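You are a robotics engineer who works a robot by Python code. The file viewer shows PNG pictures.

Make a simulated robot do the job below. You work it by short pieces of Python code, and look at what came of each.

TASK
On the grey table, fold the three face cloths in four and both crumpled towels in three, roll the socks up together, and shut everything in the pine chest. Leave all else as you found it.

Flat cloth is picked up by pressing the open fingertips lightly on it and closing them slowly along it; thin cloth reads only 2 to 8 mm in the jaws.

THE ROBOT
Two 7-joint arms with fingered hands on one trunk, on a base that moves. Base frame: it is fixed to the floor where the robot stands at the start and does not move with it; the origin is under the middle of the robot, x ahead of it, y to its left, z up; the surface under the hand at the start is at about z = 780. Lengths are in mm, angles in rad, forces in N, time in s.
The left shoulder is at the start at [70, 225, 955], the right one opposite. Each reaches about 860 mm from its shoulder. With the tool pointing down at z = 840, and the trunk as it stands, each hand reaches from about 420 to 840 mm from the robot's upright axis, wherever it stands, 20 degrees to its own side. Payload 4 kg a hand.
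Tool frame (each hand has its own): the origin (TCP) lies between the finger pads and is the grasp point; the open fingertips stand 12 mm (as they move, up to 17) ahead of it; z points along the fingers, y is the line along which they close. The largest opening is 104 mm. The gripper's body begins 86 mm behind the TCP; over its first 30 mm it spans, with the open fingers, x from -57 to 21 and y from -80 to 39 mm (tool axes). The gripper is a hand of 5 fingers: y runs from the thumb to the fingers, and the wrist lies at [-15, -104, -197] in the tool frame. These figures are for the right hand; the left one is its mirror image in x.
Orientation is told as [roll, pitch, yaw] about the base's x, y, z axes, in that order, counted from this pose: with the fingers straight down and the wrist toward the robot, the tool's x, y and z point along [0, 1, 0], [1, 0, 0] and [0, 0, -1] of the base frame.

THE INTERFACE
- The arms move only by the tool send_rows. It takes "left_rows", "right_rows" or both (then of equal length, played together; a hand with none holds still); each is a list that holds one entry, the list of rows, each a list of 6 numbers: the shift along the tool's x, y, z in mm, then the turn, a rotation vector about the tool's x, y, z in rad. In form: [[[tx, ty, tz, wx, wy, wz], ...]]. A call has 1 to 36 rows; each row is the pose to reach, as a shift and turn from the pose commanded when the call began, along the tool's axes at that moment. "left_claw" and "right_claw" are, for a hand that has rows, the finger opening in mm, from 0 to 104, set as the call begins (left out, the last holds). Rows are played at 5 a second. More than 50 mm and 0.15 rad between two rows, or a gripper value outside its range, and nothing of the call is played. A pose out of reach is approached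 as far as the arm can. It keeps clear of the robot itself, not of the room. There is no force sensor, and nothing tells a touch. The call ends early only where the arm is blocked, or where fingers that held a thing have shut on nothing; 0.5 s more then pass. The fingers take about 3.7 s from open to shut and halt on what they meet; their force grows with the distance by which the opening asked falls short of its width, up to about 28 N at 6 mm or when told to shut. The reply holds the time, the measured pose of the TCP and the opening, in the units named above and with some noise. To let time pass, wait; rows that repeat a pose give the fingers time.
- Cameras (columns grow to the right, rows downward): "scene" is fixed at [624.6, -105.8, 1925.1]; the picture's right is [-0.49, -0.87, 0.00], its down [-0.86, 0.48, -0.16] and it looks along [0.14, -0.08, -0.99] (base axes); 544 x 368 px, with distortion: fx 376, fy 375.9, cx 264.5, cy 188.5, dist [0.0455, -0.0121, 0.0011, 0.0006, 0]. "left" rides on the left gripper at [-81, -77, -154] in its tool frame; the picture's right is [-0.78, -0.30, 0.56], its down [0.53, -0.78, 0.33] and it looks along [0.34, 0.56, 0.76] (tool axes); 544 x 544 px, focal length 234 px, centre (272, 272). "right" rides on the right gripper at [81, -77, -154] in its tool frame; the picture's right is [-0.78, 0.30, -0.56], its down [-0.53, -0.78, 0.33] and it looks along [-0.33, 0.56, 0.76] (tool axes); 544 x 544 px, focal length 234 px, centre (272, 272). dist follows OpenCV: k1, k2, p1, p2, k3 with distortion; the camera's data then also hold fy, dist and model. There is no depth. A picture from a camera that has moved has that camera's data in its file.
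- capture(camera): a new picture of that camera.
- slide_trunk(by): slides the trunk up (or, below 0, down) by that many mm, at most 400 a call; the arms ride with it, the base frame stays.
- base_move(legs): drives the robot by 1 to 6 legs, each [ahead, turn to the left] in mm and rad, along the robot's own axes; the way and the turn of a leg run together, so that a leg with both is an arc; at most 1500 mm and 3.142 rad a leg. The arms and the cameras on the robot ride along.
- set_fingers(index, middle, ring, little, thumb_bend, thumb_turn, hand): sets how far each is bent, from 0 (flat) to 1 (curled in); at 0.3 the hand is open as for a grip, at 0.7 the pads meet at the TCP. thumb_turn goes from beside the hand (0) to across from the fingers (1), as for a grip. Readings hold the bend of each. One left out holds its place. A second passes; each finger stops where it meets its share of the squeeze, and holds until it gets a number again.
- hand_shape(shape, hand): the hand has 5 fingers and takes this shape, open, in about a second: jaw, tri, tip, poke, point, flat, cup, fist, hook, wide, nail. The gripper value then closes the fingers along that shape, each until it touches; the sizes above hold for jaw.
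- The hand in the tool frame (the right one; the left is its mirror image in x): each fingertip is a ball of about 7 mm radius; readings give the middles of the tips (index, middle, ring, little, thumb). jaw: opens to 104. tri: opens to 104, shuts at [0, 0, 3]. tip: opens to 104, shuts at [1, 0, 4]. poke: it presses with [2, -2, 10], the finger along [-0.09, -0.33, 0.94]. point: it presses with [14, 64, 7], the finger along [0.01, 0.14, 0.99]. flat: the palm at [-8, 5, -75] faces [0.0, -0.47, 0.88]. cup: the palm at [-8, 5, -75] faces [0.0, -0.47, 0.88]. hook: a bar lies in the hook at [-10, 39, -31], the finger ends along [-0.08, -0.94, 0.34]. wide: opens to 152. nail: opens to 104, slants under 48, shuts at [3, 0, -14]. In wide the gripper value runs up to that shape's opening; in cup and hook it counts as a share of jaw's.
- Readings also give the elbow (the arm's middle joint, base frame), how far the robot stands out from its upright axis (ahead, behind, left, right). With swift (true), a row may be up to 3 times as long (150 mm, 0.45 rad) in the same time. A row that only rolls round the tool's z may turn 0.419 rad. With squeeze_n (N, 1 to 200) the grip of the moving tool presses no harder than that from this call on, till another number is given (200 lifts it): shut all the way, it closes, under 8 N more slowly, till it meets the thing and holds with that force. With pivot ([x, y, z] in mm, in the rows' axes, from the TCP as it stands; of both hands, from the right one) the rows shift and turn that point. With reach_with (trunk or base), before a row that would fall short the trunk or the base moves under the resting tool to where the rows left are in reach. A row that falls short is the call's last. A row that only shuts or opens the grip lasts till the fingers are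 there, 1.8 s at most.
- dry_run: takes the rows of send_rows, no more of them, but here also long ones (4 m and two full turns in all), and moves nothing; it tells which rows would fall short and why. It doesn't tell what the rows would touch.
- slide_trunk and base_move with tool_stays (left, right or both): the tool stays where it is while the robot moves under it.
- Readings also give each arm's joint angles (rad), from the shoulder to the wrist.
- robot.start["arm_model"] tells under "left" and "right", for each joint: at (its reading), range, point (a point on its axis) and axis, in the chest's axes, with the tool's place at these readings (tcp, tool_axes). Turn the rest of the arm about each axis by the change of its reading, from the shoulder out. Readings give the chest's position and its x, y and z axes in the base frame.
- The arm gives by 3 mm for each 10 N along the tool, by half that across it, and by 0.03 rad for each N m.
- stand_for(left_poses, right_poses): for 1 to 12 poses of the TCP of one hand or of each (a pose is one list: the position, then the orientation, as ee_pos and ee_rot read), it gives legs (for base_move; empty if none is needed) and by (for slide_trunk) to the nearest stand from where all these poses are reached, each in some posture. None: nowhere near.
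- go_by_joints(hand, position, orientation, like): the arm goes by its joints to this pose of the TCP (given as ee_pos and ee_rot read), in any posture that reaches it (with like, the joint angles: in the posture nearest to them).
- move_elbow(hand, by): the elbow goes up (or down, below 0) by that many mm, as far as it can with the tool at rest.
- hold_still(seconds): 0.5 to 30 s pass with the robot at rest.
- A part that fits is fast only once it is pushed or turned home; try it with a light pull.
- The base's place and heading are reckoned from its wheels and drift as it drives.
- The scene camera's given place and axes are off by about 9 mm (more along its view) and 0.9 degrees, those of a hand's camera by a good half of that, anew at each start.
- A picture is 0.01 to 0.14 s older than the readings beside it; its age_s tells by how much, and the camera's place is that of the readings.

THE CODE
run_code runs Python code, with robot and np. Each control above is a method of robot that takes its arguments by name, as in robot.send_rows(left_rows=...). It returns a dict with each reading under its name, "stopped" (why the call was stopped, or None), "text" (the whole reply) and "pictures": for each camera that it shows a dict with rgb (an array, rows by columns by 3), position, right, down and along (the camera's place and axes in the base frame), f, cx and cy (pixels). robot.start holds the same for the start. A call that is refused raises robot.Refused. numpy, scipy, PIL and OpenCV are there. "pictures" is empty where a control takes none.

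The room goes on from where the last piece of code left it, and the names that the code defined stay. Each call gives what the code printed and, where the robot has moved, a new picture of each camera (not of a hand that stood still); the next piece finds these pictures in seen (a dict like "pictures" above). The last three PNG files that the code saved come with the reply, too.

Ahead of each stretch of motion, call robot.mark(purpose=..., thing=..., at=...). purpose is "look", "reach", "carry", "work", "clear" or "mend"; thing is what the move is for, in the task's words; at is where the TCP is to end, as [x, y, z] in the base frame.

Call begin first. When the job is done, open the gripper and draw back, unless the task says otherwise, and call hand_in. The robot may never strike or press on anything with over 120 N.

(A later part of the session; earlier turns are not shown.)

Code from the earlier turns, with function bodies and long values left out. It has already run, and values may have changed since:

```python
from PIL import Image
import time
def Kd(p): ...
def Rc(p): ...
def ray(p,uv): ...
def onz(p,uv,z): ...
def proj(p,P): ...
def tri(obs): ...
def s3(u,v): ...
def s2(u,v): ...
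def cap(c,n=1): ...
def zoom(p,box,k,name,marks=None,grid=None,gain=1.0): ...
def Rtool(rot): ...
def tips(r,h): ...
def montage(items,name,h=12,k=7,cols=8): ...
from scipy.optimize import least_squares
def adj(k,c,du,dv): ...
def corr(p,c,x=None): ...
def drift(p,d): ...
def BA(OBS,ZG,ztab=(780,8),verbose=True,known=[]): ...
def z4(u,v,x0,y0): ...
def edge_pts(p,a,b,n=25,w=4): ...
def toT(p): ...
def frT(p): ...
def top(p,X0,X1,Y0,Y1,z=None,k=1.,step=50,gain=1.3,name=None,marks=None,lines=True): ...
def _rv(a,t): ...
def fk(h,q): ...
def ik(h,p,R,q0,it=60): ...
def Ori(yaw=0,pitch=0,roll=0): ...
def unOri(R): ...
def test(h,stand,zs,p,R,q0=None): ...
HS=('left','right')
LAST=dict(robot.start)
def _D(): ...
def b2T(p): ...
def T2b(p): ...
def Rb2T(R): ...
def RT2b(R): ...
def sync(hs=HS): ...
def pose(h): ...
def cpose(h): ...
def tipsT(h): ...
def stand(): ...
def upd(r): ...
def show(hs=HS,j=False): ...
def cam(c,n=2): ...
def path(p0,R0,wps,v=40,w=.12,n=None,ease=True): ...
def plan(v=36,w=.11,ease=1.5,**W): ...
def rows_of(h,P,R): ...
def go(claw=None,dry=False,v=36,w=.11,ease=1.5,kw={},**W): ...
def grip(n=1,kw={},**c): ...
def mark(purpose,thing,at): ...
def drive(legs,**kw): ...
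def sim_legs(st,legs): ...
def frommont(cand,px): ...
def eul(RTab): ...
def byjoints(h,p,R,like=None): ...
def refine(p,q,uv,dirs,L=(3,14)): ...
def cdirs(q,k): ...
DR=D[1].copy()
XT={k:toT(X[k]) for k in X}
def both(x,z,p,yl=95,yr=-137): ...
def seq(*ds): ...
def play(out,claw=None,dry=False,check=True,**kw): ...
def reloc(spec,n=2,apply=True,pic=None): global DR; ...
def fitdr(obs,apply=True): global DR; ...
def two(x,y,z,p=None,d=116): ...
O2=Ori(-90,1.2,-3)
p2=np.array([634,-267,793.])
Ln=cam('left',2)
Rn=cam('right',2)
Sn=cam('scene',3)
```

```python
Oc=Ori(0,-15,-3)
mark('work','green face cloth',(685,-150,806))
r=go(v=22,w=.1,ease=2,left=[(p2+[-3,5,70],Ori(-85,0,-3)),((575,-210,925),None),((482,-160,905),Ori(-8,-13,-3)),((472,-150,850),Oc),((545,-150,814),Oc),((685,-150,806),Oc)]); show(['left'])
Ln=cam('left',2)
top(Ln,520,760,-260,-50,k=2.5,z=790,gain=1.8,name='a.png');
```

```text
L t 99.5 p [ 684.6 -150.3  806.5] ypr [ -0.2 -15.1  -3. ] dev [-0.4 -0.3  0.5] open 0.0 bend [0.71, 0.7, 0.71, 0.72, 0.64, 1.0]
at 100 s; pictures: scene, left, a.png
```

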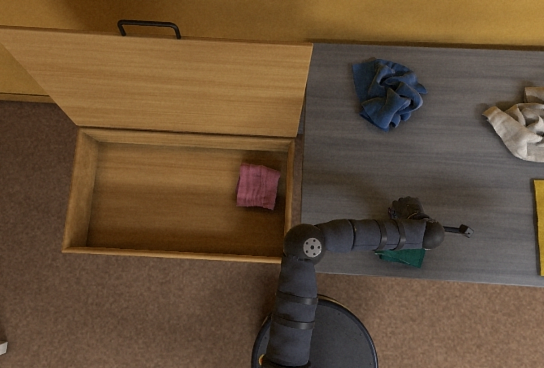

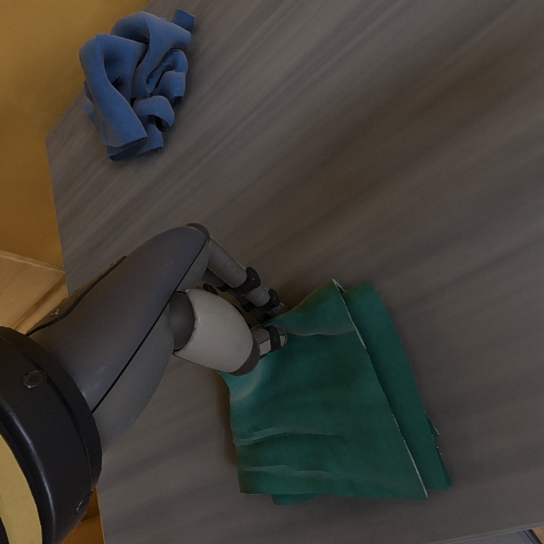

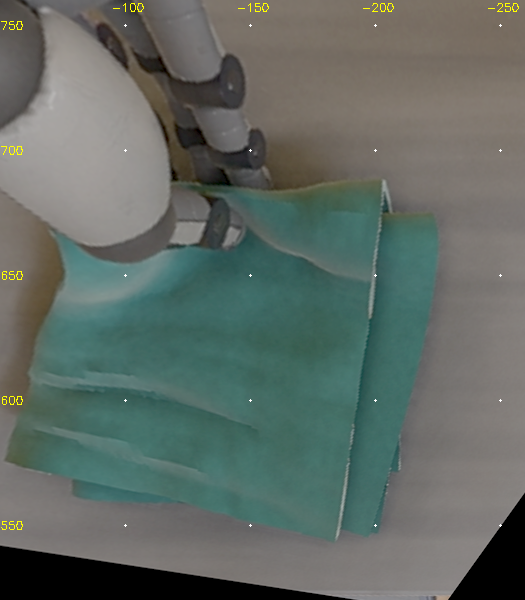

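```python
Rn=cam('right',3); YEL=Rn
mark('clear','green face cloth',(700,-170,900))
r=go(claw=dict(left=34),v=4,ease=.5,left=[((693,-150,810),None)])
r=go(v=26,left=[((714,-150,838),Ori(0,-13,-3)),((700,-190,900),Ori(-15,0,-5))])
mark('reach','yellow face cloth',(700,-520,900))
drive([(0,-65),(330,0),(0,65)]); show()
Lp=corr(cap('left',2),'left');Rp=corr(cap('right',2),'right');Sn=cam('scene',3)
Image.fromarray(np.hstack([top(p,480,900,-880,-480,k=1.3,z=785) for p in (YEL,drift(Lp,DR),drift(Rp,DR))])).save('a.png')
top(Sn,500,760,-280,-20,k=2,z=795,name='b.png',gain=1.8);
```

```text
stand [ 108.5 -296.9  -24.1]
L t 110.5 p [ 704.2 -508.   900.3] ypr [-14.   -0.1  -5.2] dev [0. 0. 0.] open 35.7 bend [0.57, 0.57, 0.57, 0.57, 0.56, 1.0]
R t 110.5 p [ 630.8 -849.   904.7] ypr [11.2  3.   5.1] dev [0. 0. 0.] open 36.0 bend [0.57, 0.57, 0.57, 0.57, 0.55, 1.0]
at 111 s; pictures: scene, right, left, a.png, b.png
```

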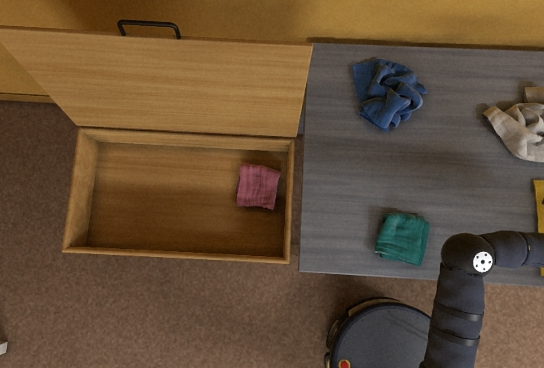

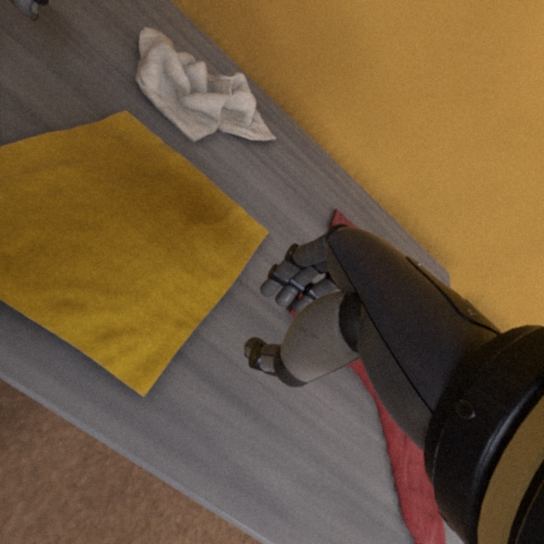

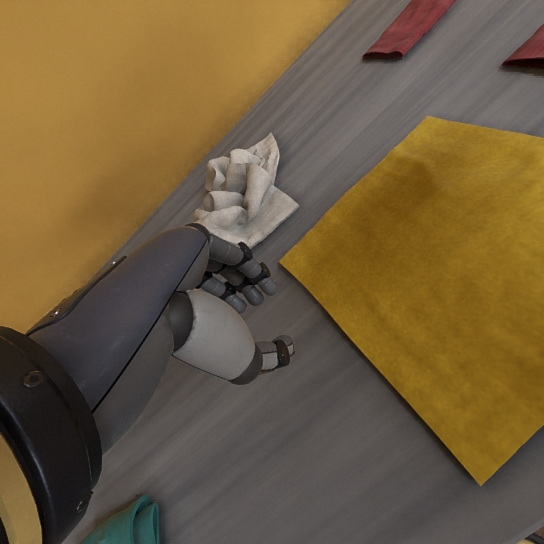

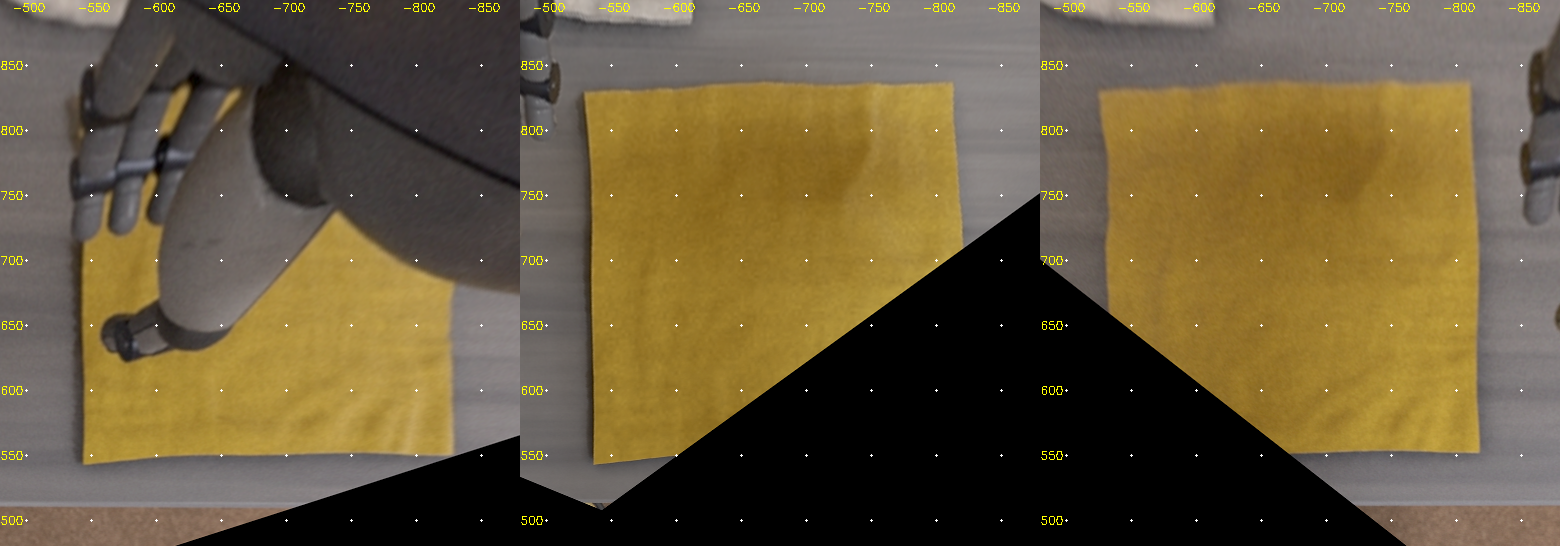

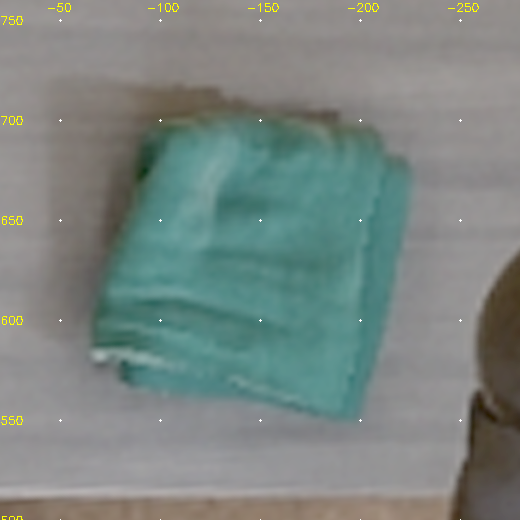

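```python
def uvof(p,x,y,z=785): return proj(drift(p,DR),frT([x,y,z]))
XT['yelFL']=np.array([543.5,-544,786]);XT['yelFR']=np.array([550,-828,786])
fitdr([(Lp,XT['yelBL'],uvof(Lp,830,-529)),(Lp,XT['yelFL'],uvof(Lp,543,-536)),(Rp,XT['yelBL'],uvof(Rp,831,-526)),(Rp,XT['yelFR'],uvof(Rp,552,-818))])
def px2T(p,uv,z=786): return toT(onz(p,uv,z))
Lq,Rq=drift(Lp,DR),drift(Rp,DR)
cBL,cFL,cBR,cFR=px2T(Lq,(279,261)),px2T(Lq,(480.5,486)),px2T(Rq,(268,233)),px2T(Rq,(145,397)); print(cBL,cFL,cBR,cFR)
ml,mr=(cBL+cFL)/2,(cBR+cFR)/2; yaw=np.degrees(np.arctan2(mr[0]-ml[0],ml[1]-mr[1])); print(ml,mr,yaw)
OL=Ori(yaw,1.2,-5);OR_=Ori(yaw,1.2,5)
pl=np.array([ml[0]-1,ml[1]-31,791.5]);pr=np.array([mr[0]-2,mr[1]+29,791.5])
mark('reach','yellow face cloth',pl)
r=go(claw=dict(left=56,right=56),ease=2.5,v=24,left=[(pl+[2,8,40],OL),(pl,OL)],right=[(pr+[-8,-6,40],OR_),(pr,OR_)]); show()
dz=[(pose(h)[0]-cpose(h)[0])[2] for h in HS]
if min(dz)>1.2:
    mark('work','yellow face cloth',pl); r=grip(n=3,left=0,right=0); show()
    Ln=cam('left',2);Rn=cam('right',2)
    Image.fromarray(np.hstack([top(p,520,860,-870,-500,k=1.8,z=785) for p in (Ln,Rn)])).save('a.png')
    for h in HS: print(tipsT(h)[[0,1,4]].round())
```

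```text
drift [ 4.5 -0.9  4.8] -> [ 5.2 -7.2 -2.6] res [ 1.1  0.7 -1.5  0.3 -0.3  1.6  1.1  0.5]
[ 827.7 -541.3  786. ] [ 543.  -545.2  786. ] [ 829.5 -822.2  786. ] [ 550.2 -828.3  786. ]
[ 685.4 -543.3  786. ] [ 689.8 -825.2  786. ] 0.9100744486236496
L t 112.8 p [ 684.2 -574.6  794.8] ypr [ 0.6  1.3 -5. ] dev [-0.2 -0.3  3.3] open 54.4 bend [0.49, 0.48, 0.49, 0.48, 0.51, 1.0]
R t 112.8 p [ 687.4 -796.6  794.4] ypr [0.9 1.4 4.9] dev [-0.5 -0.4  2.9] open 54.7 bend [0.49, 0.49, 0.48, 0.48, 0.5, 1.0]
L t 116.2 p [ 683.9 -575.6  796.1] ypr [ 1.1  1.5 -5.3] dev [-0.5 -1.3  4.6] open 0.0 bend [0.69, 0.71, 0.72, 0.72, 0.68, 1.0]
R t 116.2 p [ 687.7 -795.9  795.3] ypr [1.  1.5 5. ] dev [-0.1  0.3  3.8] open 0.0 bend [0.68, 0.71, 0.71, 0.72, 0.7, 1.0]
[[ 688. -583.  793.]
 [ 687. -562.  791.]
 [ 672. -576.  793.]]
[[ 693. -789.  791.]
 [ 693. -807.  791.]
 [ 677. -794.  790.]]
at 116 s; pictures: scene, right, left, a.png
```

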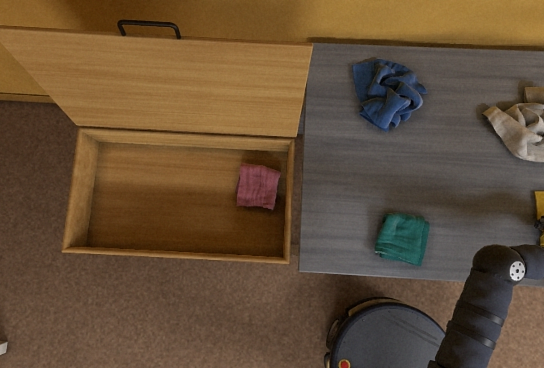

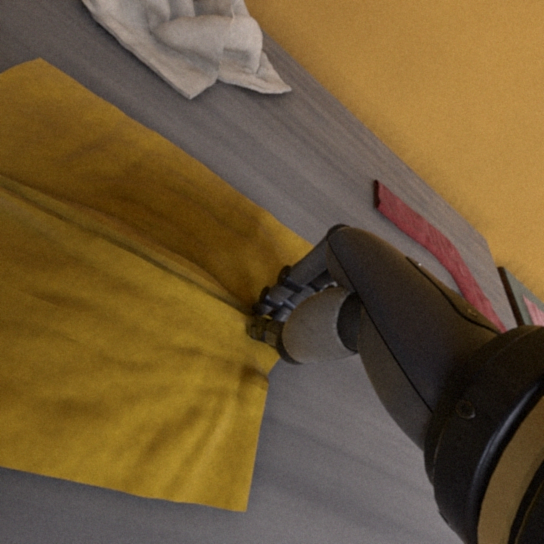

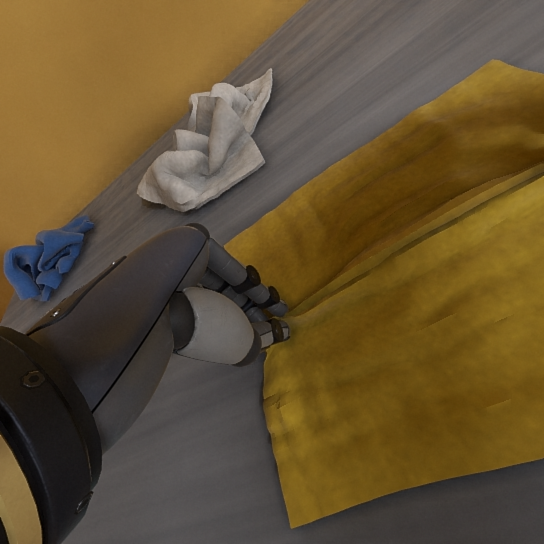

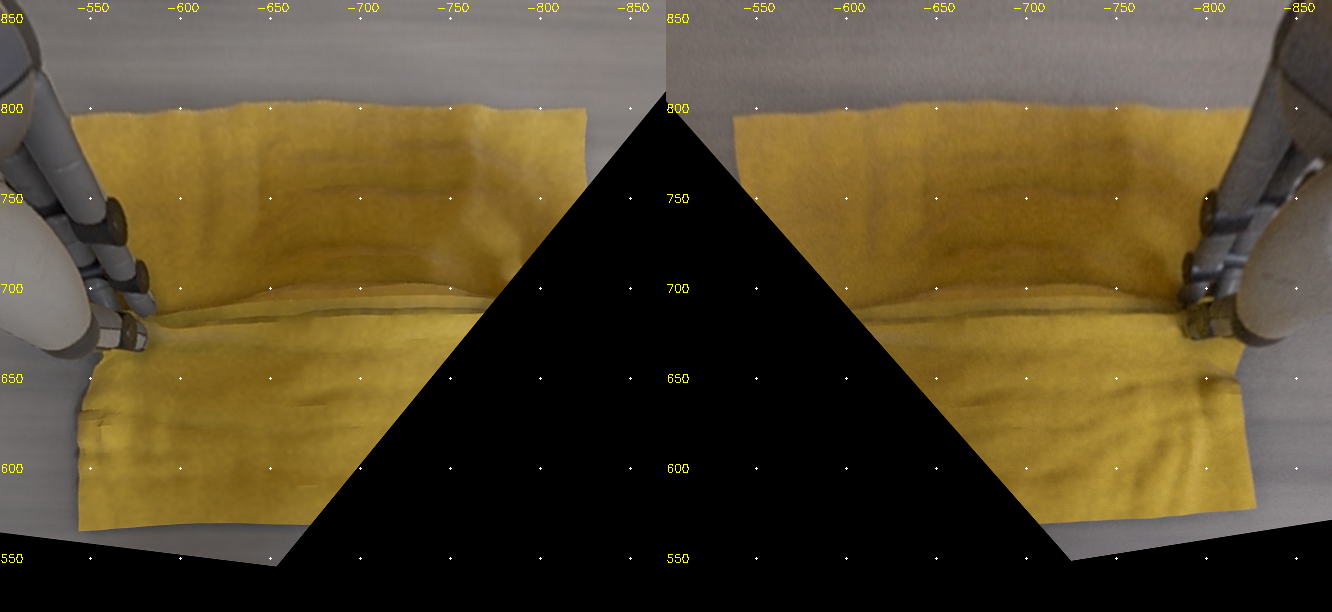

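```python
d=111
W=seq(dict(left=(pl+[-8,4,65],None),right=(pr+[-10,4,65],None)),two(590,-645,922,-5,d),two(492,-605,900,-15,d),two(480,-596,848,-15,d),two(545,-596,812,-15,d),two(685,-596,802,-15,d))
mark('work','yellow face cloth',(685,-485,802))
r=go(v=22,ease=2,**W); show()
Ln=cam('left',2);Rn=cam('right',2)
Image.fromarray(np.hstack([top(p,520,740,-770,-420,k=2,z=786) for p in (Ln,Rn)])).save('a.png')
```

```text
L t 122.3 p [ 684.6 -485.3  801.8] ypr [  0.1 -15.1  -5.1] dev [-0.4 -0.3 -0.2] open 0.0 bend [0.7, 0.71, 0.72, 0.72, 0.68, 1.0]
R t 122.3 p [ 684.3 -707.1  802.2] ypr [ -0.1 -15.    4.9] dev [-0.7 -0.1  0.2] open 0.0 bend [0.68, 0.71, 0.72, 0.72, 0.7, 1.0]
at 122 s; pictures: scene, right, left, a.png
```

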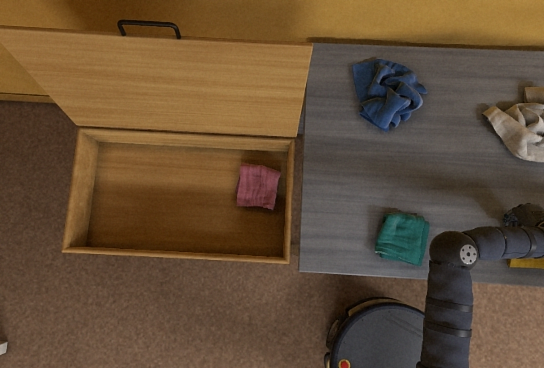

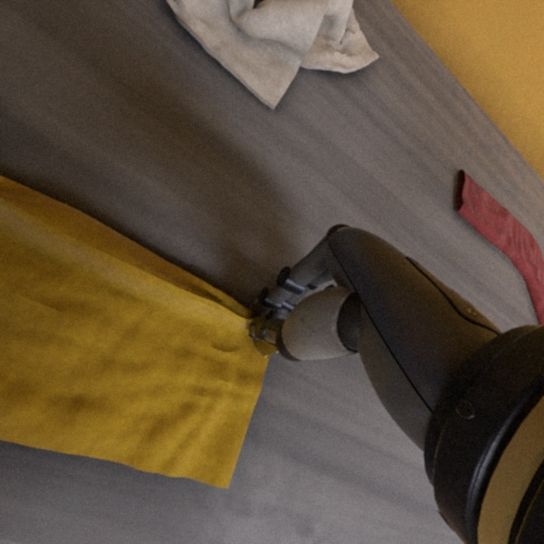

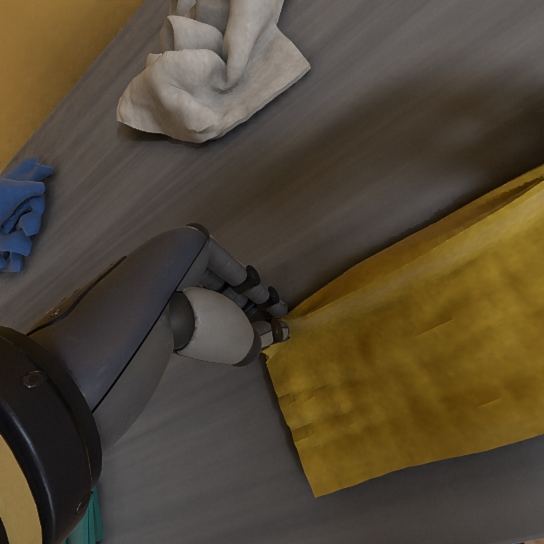

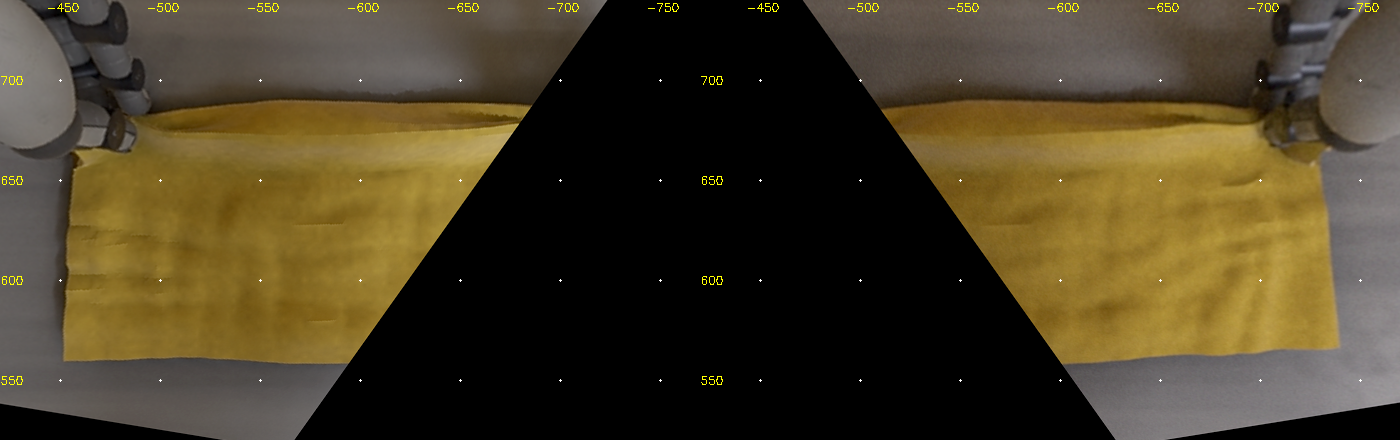

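```python
mark('clear','yellow face cloth',(640,-610,860))
r=go(claw=dict(left=34,right=34),v=4,ease=.5,**seq(two(693,-596,806,-15,d)))
r=go(v=24,right=[((712,-707,830),Ori(0,-13,5)),((690,-670,875),Ori(40,-3,3)),((640,-610,860),Ori(85,1,3))],left=[((712,-485,830),Ori(0,-13,-5)),((700,-400,885),Ori(0,-8,-5)),((680,-300,890),Ori(-5,-5,-3))]); show()
Ln=cam('left',2);Rn=cam('right',2)
Image.fromarray(np.hstack([top(p,520,760,-770,-420,k=2,z=787) for p in (Ln,Rn)])).save('a.png')
```

```text
L t 127.2 p [ 680.5 -300.5  889.9] ypr [-5.  -5.  -2.9] dev [ 0.5 -0.5 -0.1] open 34.3 bend [0.57, 0.57, 0.57, 0.57, 0.56, 1.0]
R t 127.2 p [ 639.8 -609.6  859.9] ypr [85.1  1.2  3. ] dev [-0.2  0.4 -0.1] open 35.4 bend [0.57, 0.57, 0.57, 0.57, 0.56, 1.0]
at 127 s; pictures: scene, right, left, a.png
```

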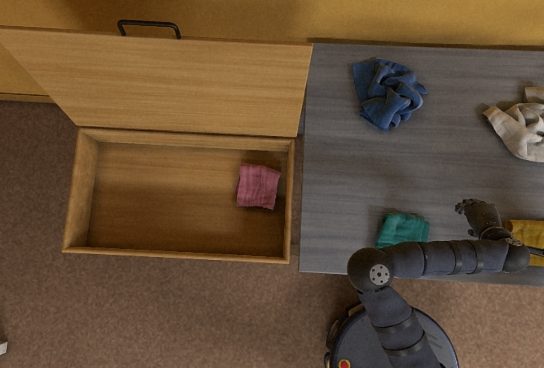

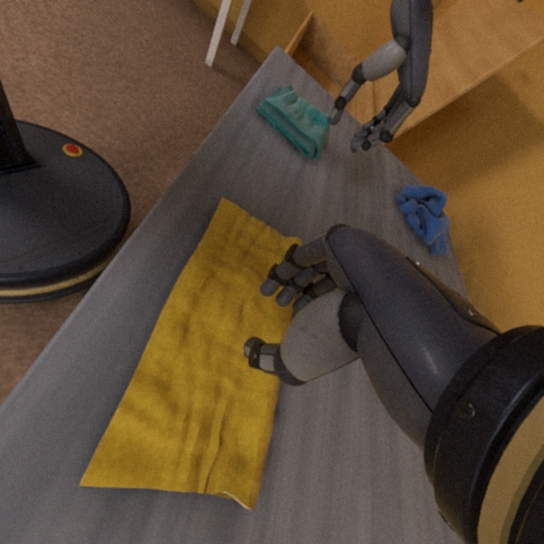

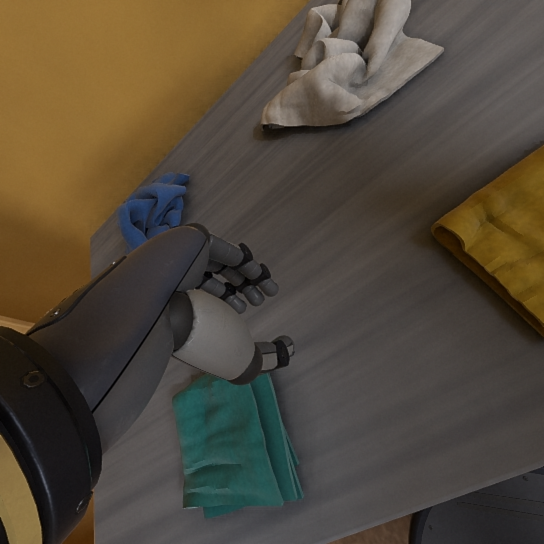

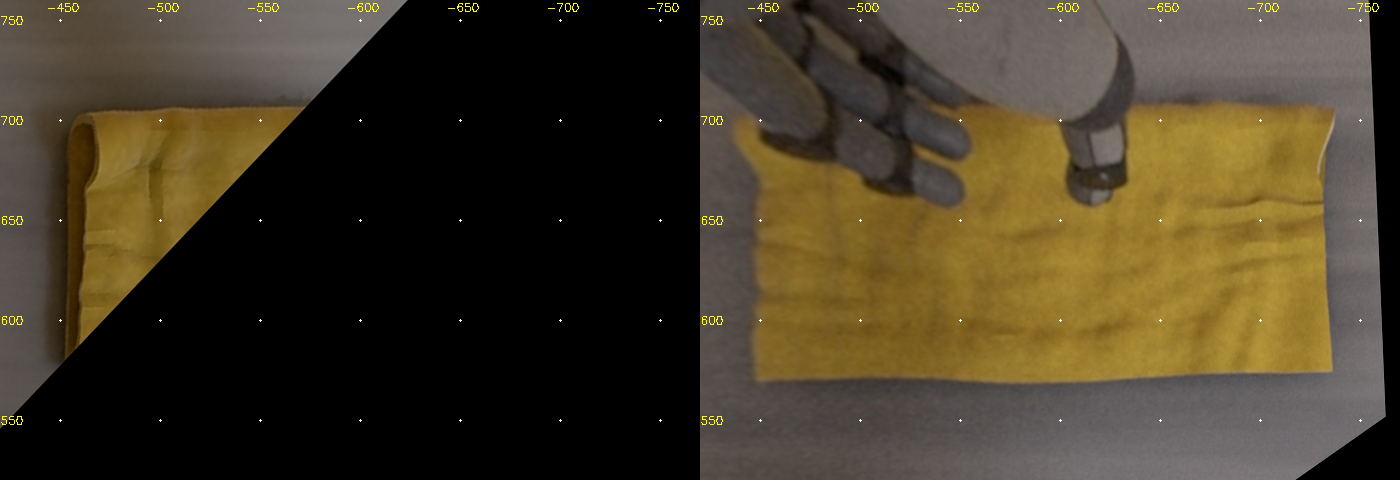

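```python
O2=Ori(90,1.2,3); p2=np.array([634,-594,793.])
mark('reach','yellow face cloth',p2)
r=go(claw=dict(right=56),ease=2,v=16,right=[(p2+[0,0,22],O2),(p2,O2)]); show(['right'])
mark('work','yellow face cloth',p2)
r=grip(n=3,right=0); show(['right']); print(tipsT('right')[[0,1,4]].round())
Ln=cam('left',2);Rn=cam('right',2)
Image.fromarray(np.hstack([top(Ln,520,760,-300,-20,k=2,z=797),top(Rn,520,760,-770,-420,k=2,z=787)])).save('a.png')
```

```text
R t 129.1 p [ 633.9 -594.3  796.6] ypr [90.1  1.2  2.9] dev [-0.1 -0.3  3.6] open 54.7 bend [0.48, 0.49, 0.49, 0.48, 0.5, 1.0]
R t 132.7 p [ 633.6 -593.1  797.9] ypr [90.1  1.2  2.8] dev [-0.4  0.9  4.9] open 0.0 bend [0.7, 0.71, 0.72, 0.72, 0.63, 1.0]
[[ 628. -592.  794.]
 [ 647. -592.  794.]
 [ 634. -610.  795.]]
at 133 s; pictures: scene, right, a.png
```

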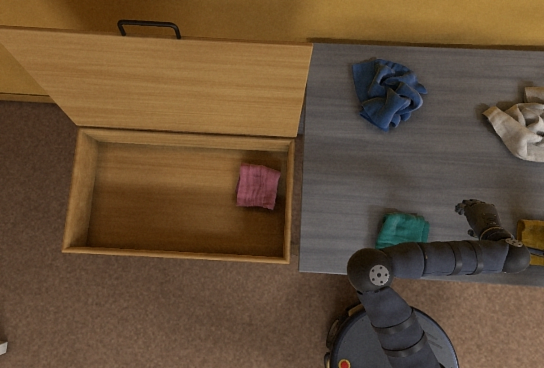

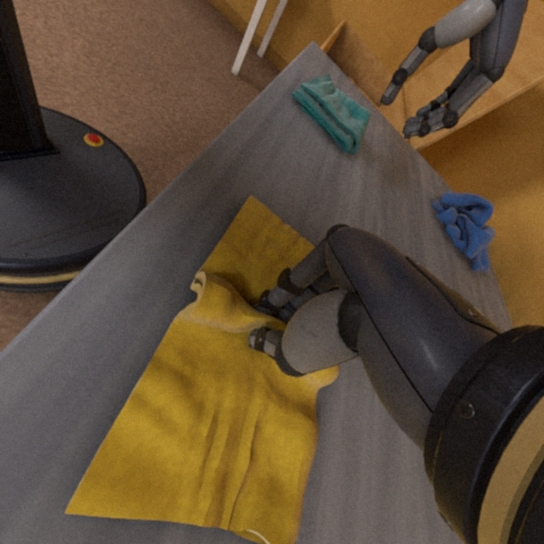

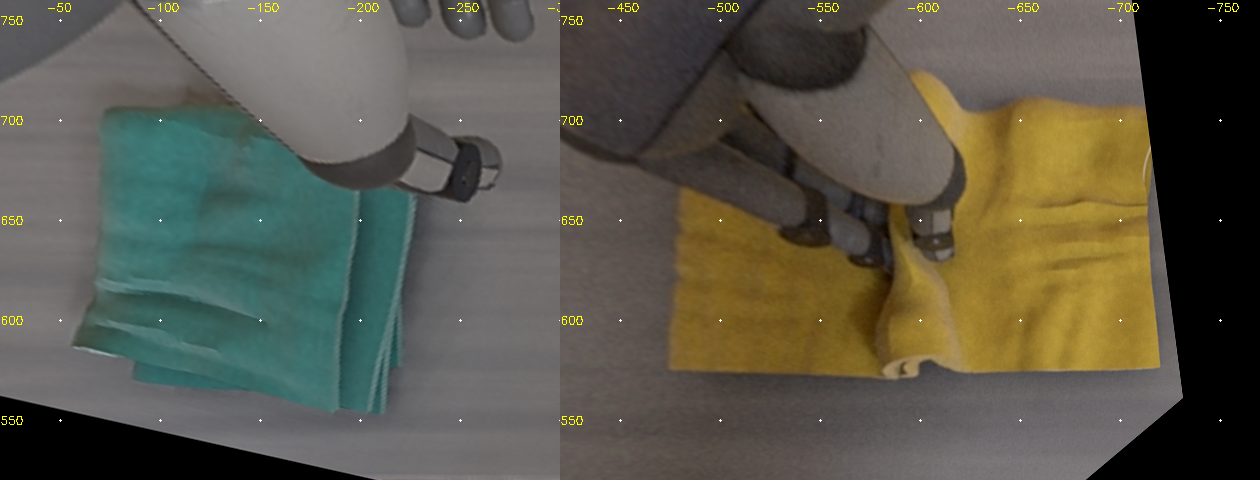

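```python
Oc=Ori(0,-15,3)
mark('work','yellow face cloth',(685,-560,806))
r=go(v=22,w=.1,ease=2,right=[(p2+[-3,0,70],Ori(85,0,3)),((575,-585,925),None),((482,-562,905),Ori(8,-13,3)),((472,-560,850),Oc),((545,-560,814),Oc),((685,-560,806),Oc)]); show(['right'])
mark('clear','yellow face cloth',(705,-560,860))
r=go(claw=dict(right=36),v=4,ease=.5,right=[((693,-560,810),None)])
r=go(v=22,right=[((716,-560,836),Ori(0,-13,3)),((712,-560,862),Ori(0,-10,3))],left=[((688,-220,880),None),((690,-160,862),Ori(-8,-8,-3))])
Ln=cam('left',2);Rn=cam('right',2)
Image.fromarray(np.hstack([top(Ln,520,760,-280,-20,k=2.5,z=797),top(Rn,520,760,-690,-430,k=2.5,z=797)])).save('a.png')
```

```text
R t 139.6 p [ 684.  -560.3  806.1] ypr [  0.1 -14.9   3.1] dev [-1.  -0.3  0.1] open 0.0 bend [0.71, 0.71, 0.71, 0.72, 0.64, 1.0]
at 143 s; pictures: scene, right, left, a.png
```

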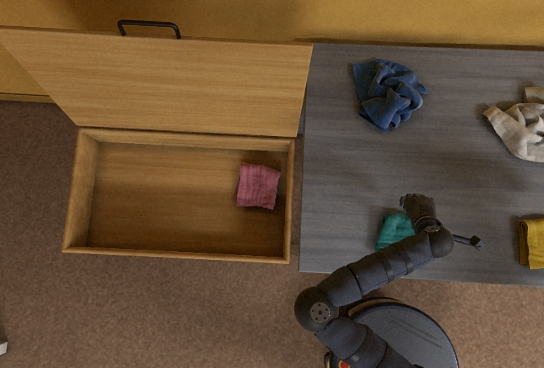

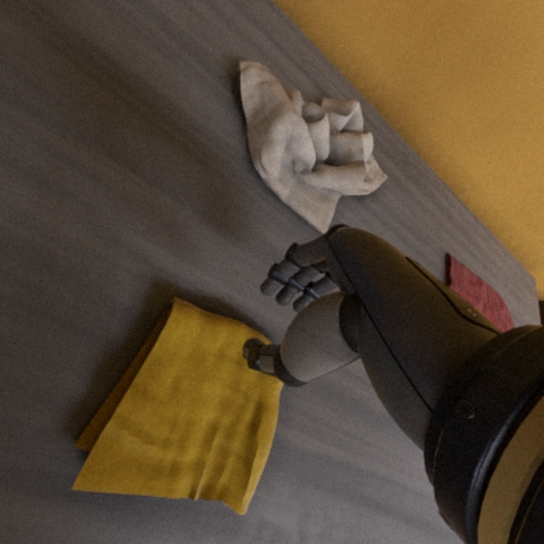

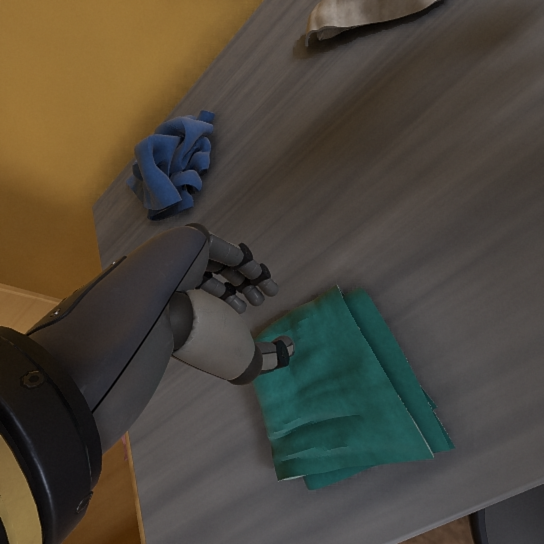

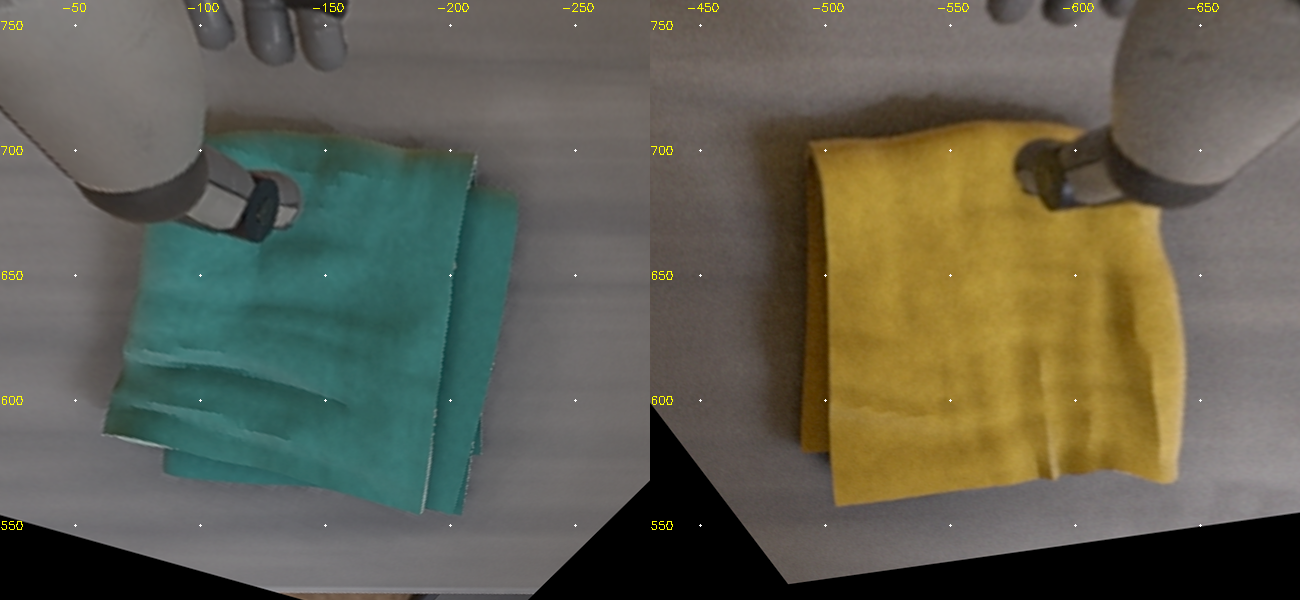

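```python
OL=Ori(-8,-8,-3);OR_=Ori(3,-8,3)
pl=np.array([689,-151,794.5]);pr=np.array([694,-564,794.5])
mark('reach','green and yellow face cloths',pl)
r=go(claw=dict(left=46,right=46),v=16,ease=2,left=[(pl+[2,0,30],OL),(pl,OL)],right=[(pr+[3,0,30],OR_),(pr,OR_)]); show()
for h in HS: print(tipsT(h)[[0,1,4]].round())
r=grip(n=3,left=0,right=0); show()
for h in HS: print(LAST[h+'_fingertips'])
Ln=cam('left',2);Rn=cam('right',2)
Image.fromarray(np.hstack([zoom(Ln,(200,250,480,530),2.5,None,gain=1.7),zoom(Rn,(64,250,344,530),2.5,None,gain=1.5)])).save('a.png')
```

```text
L t 145.0 p [ 689.  -151.7  797.3] ypr [-8.3 -7.8 -3.1] dev [-0.  -0.7  2.8] open 45.2 bend [0.53, 0.52, 0.52, 0.52, 0.51, 1.0]
R t 145.0 p [ 693.6 -564.   797.2] ypr [ 2.9 -8.1  3. ] dev [-0.4 -0.   2.7] open 45.9 bend [0.52, 0.52, 0.53, 0.52, 0.52, 1.0]
[[ 717. -162.  789.]
 [ 720. -146.  789.]
 [ 658. -147.  799.]]
[[ 722. -556.  790.]
 [ 724. -573.  788.]
 [ 663. -566.  799.]]
L t 148.0 p [ 688.2 -151.8  798.8] ypr [-8.2 -7.8 -3.1] dev [-0.8 -0.8  4.3] open 0.0 bend [0.71, 0.71, 0.72, 0.72, 0.62, 1.0]
R t 148.0 p [ 692.6 -564.3  798.5] ypr [ 2.9 -8.1  3. ] dev [-1.4 -0.3  4. ] open 0.0 bend [0.71, 0.71, 0.72, 0.72, 0.59, 1.0]
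[[-6.7, 0.7, 3.4], [11.1, 0.7, 3.7], [26.7, 0.3, 0.1], [43.0, 2.5, -12.6], [-0.3, -20.4, 3.2]]
[[6.0, 0.4, 3.4], [-9.2, -0.6, 3.8], [-26.6, 1.2, 0.4], [-43.4, 2.7, -12.3], [0.8, -21.5, 3.3]]
at 148 s; pictures: scene, right, left, a.png
```

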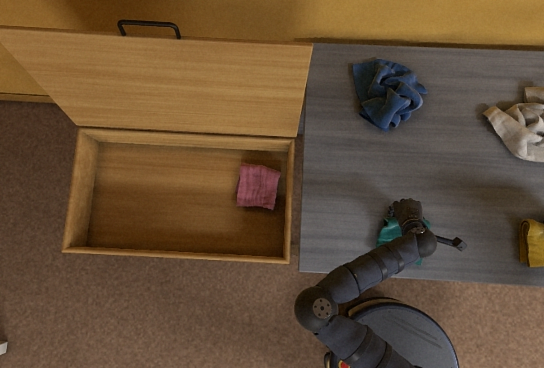

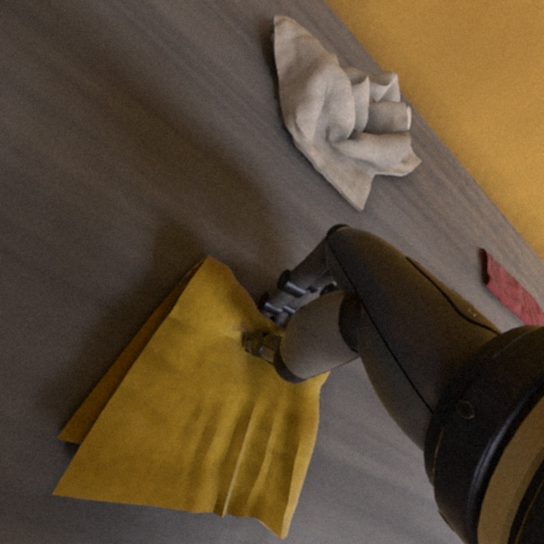

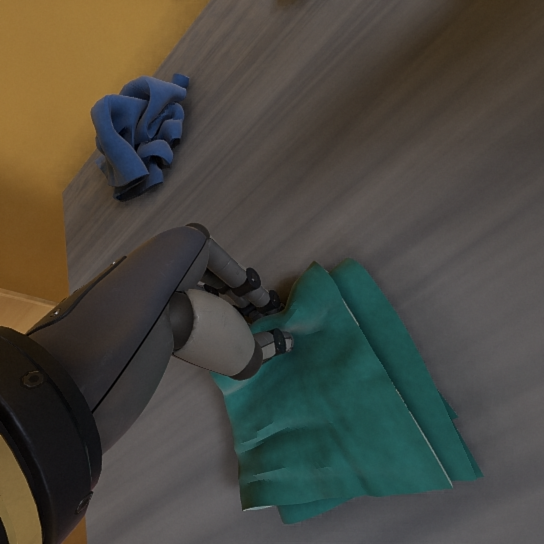

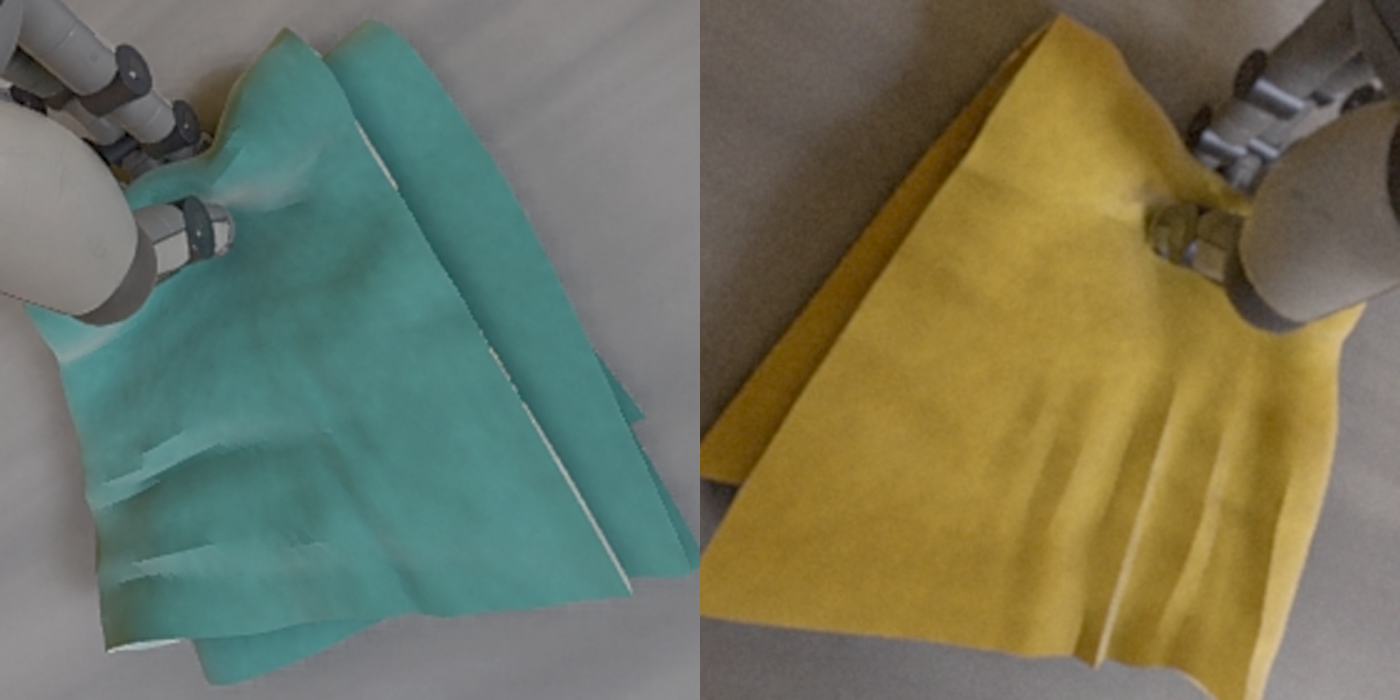

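```python
mark('carry','green and yellow face cloths',(600,-220,945))
r=go(v=14,ease=4,left=[(pl+[0,0,30],None),((660,-170,890),None),((600,-215,945),Ori(-15,-12,-3))],right=[(pr+[0,0,30],None),((650,-560,890),None),((530,-560,945),Ori(-15,-12,3))]); show()
for h in HS: print(LAST[h+'_fingertips'])
time.sleep(1);Ln=cam('left',1);Rn=cam('right',1)
Image.fromarray(np.hstack([zoom(Ln,(170,230,420,480),2.8,None,gain=1.7),zoom(Rn,(124,230,374,480),2.8,None,gain=1.5)])).save('a.png')
```

```text
L t 152.9 p [ 599.7 -215.5  946.1] ypr [-15.1 -12.   -2.8] dev [-0.3 -0.5  1.1] open 0.0 bend [0.71, 0.71, 0.72, 0.72, 0.61, 1.0]
R t 152.9 p [ 529.2 -560.3  944.7] ypr [-15.1 -11.8   2.8] dev [-0.8 -0.3 -0.3] open 0.0 bend [0.71, 0.71, 0.72, 0.72, 0.62, 1.0]
[[-6.7, 0.7, 3.4], [11.1, 0.7, 3.7], [26.7, 0.3, 0.1], [43.0, 2.5, -12.6], [-0.4, -21.6, 2.5]]
[[6.0, 0.4, 3.4], [-9.2, -0.6, 3.8], [-26.9, 0.2, 0.3], [-43.4, 2.7, -12.3], [-0.1, -20.7, 3.1]]
at 154 s; pictures: scene, right, left, a.png
```

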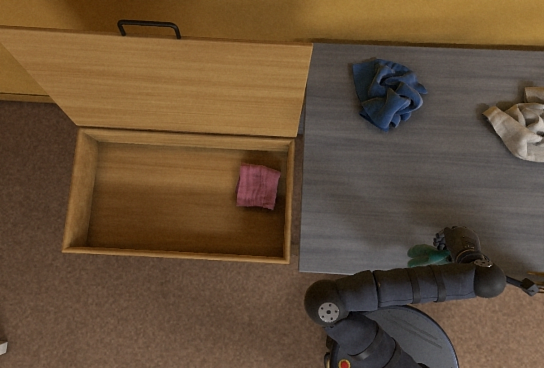

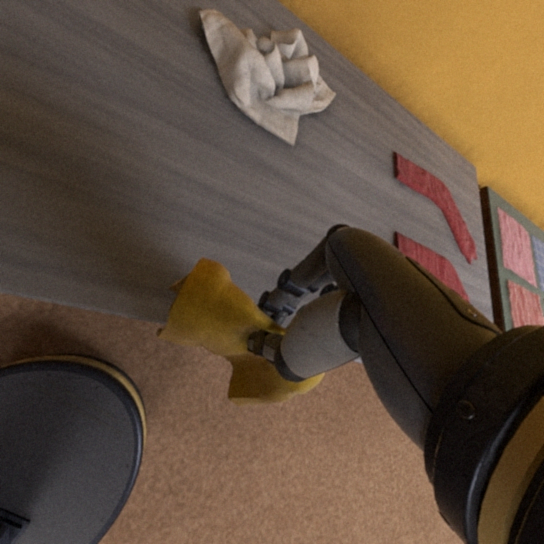

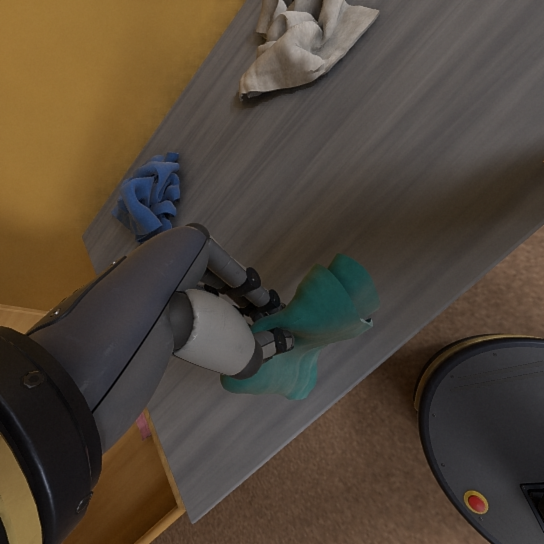

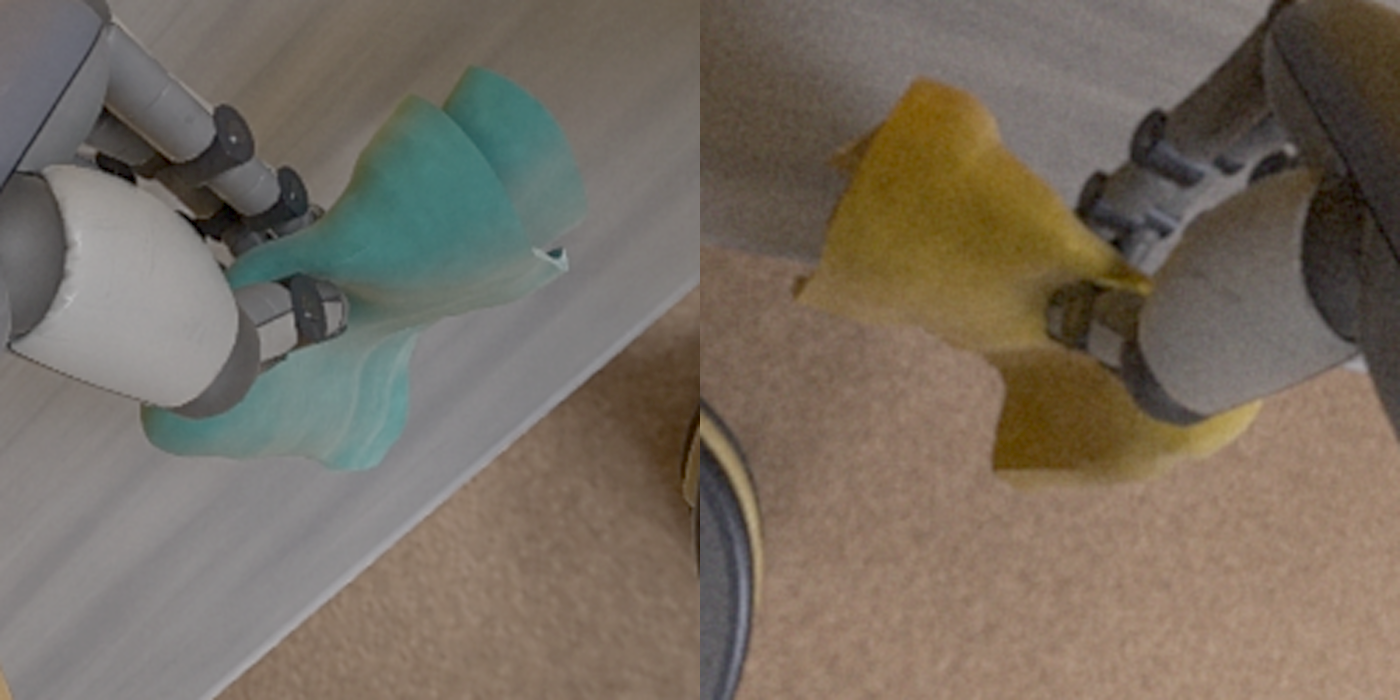

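```python
def legs_to(goal,arc=140,back=False):
    st=stand()
    def mk(x): return [(0,x[0]),(x[1],0),(arc*(-1 if back else 1),goal[2]-st[2]-x[0])]
    a=np.degrees(np.arctan2(goal[1]-st[1],goal[0]-st[0])); d=np.hypot(goal[1]-st[1],goal[0]-st[0])
    if back: a=(a+360)%360-180; d=-d
    s=least_squares(lambda x: sim_legs(st,mk(x))[:2]-goal[:2],[a-st[2],d]); return mk(s.x)
lg=legs_to(np.array([95,350,0.])); print(np.round(lg))
mark('carry','green and yellow face cloths',(505,630,945))
drive(lg); show()
Lp=corr(cap('left',2),'left');Rp=corr(cap('right',2),'right')
cand=[]
for c,p in (('L',Lp),('R',Rp)):
    for k in 'chestFL chestFRi chestBR chestBL floorBR floorBL tabFL lidBR lidBL'.split():
        u=proj(drift(p,DR),frT(XT[k]))
        if 8<min(u) and max(u)<536: cand.append((k,p,u,c))
montage([(f'{i} {k} {c}',p,u) for i,(k,p,u,c) in enumerate(cand)],'a.png')
```

```text
[[   0.  124.]
 [ 567.    0.]
 [ 140. -100.]]
stand [ 80.2 348.9   0. ]
L t 166.7 p [491.7 633.6 946.1] ypr [  9.5 -12.   -2.8] dev [0. 0. 0.] open 0.0 bend [0.7, 0.71, 0.72, 0.72, 0.62, 1.0]
R t 166.7 p [572.2 290.8 944.6] ypr [  9.6 -11.9   2.9] dev [0. 0. 0.] open 0.0 bend [0.7, 0.71, 0.72, 0.72, 0.62, 1.0]
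at 167 s; pictures: scene, right, left, a.png
```

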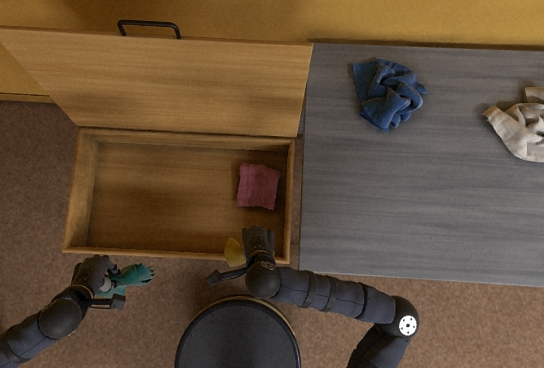

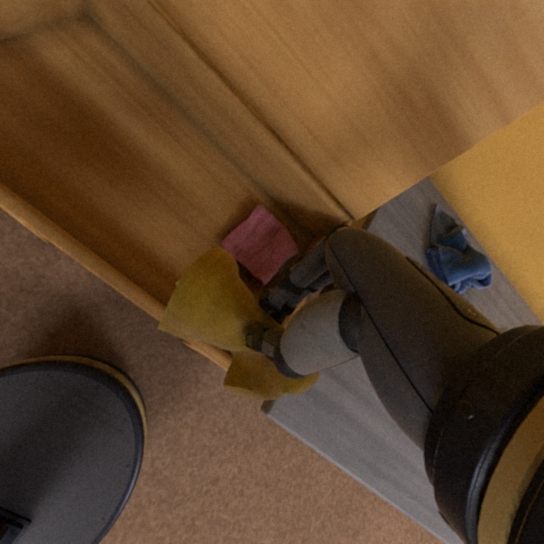

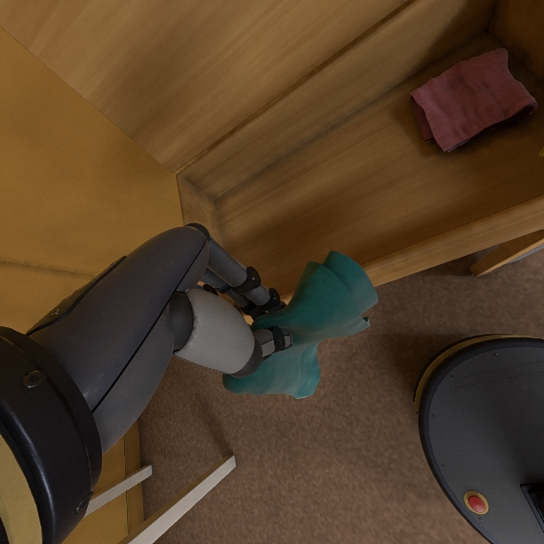

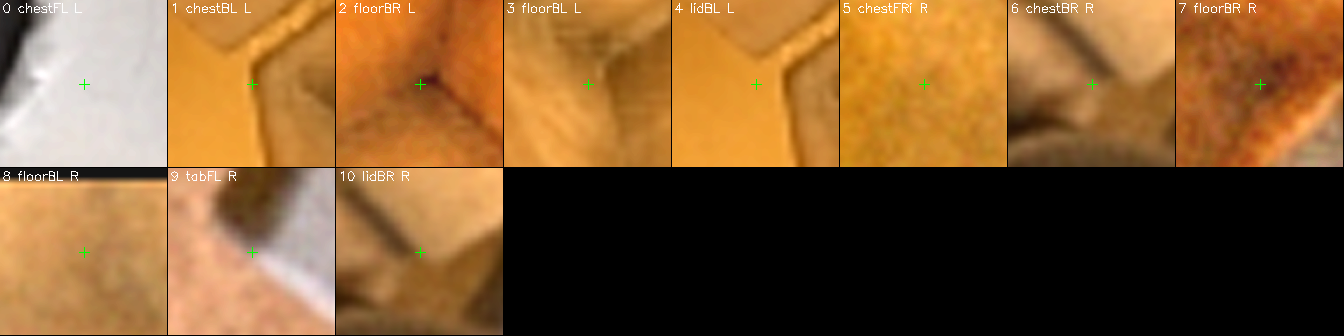

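```python
def mo(cand,px): return [(cand[i][1],XT[cand[i][0]],cand[i][2]+(np.array(q)-[84+168*(i%8),84+168*(i//8)])/7) for i,q in px.items()]
fitdr(mo(cand,{1:(248,68),2:(434,80),3:(606,80),4:(760,58),9:(262,250),10:(440,265),6:(1113,78)}))
print(stand()); show()
Ln=cam('left',4); zoom(Ln,(395,30,544,170),6,'a.png',gain=1.9);
```

```text
drift [ 5.2 -7.2 -2.6] -> [ 4.4 -7.2  2.1] res [ 1.5 -0.1 -0.  -1.5 -1.8 -1.4  0.3  1.4  0.1  0.  -1.5 -1.  -1.6  1.6]
[ 77.8 348.9   0.3]
L t 166.7 p [488.1 635.5 946.1] ypr [  9.8 -12.   -2.8] dev [0. 0. 0.] open 0.0 bend [0.7, 0.71, 0.72, 0.72, 0.62, 1.0]
R t 166.7 p [570.2 293.1 944.6] ypr [  9.8 -11.9   2.9] dev [0. 0. 0.] open 0.0 bend [0.7, 0.71, 0.72, 0.72, 0.62, 1.0]
at 169 s; pictures: a.png
```

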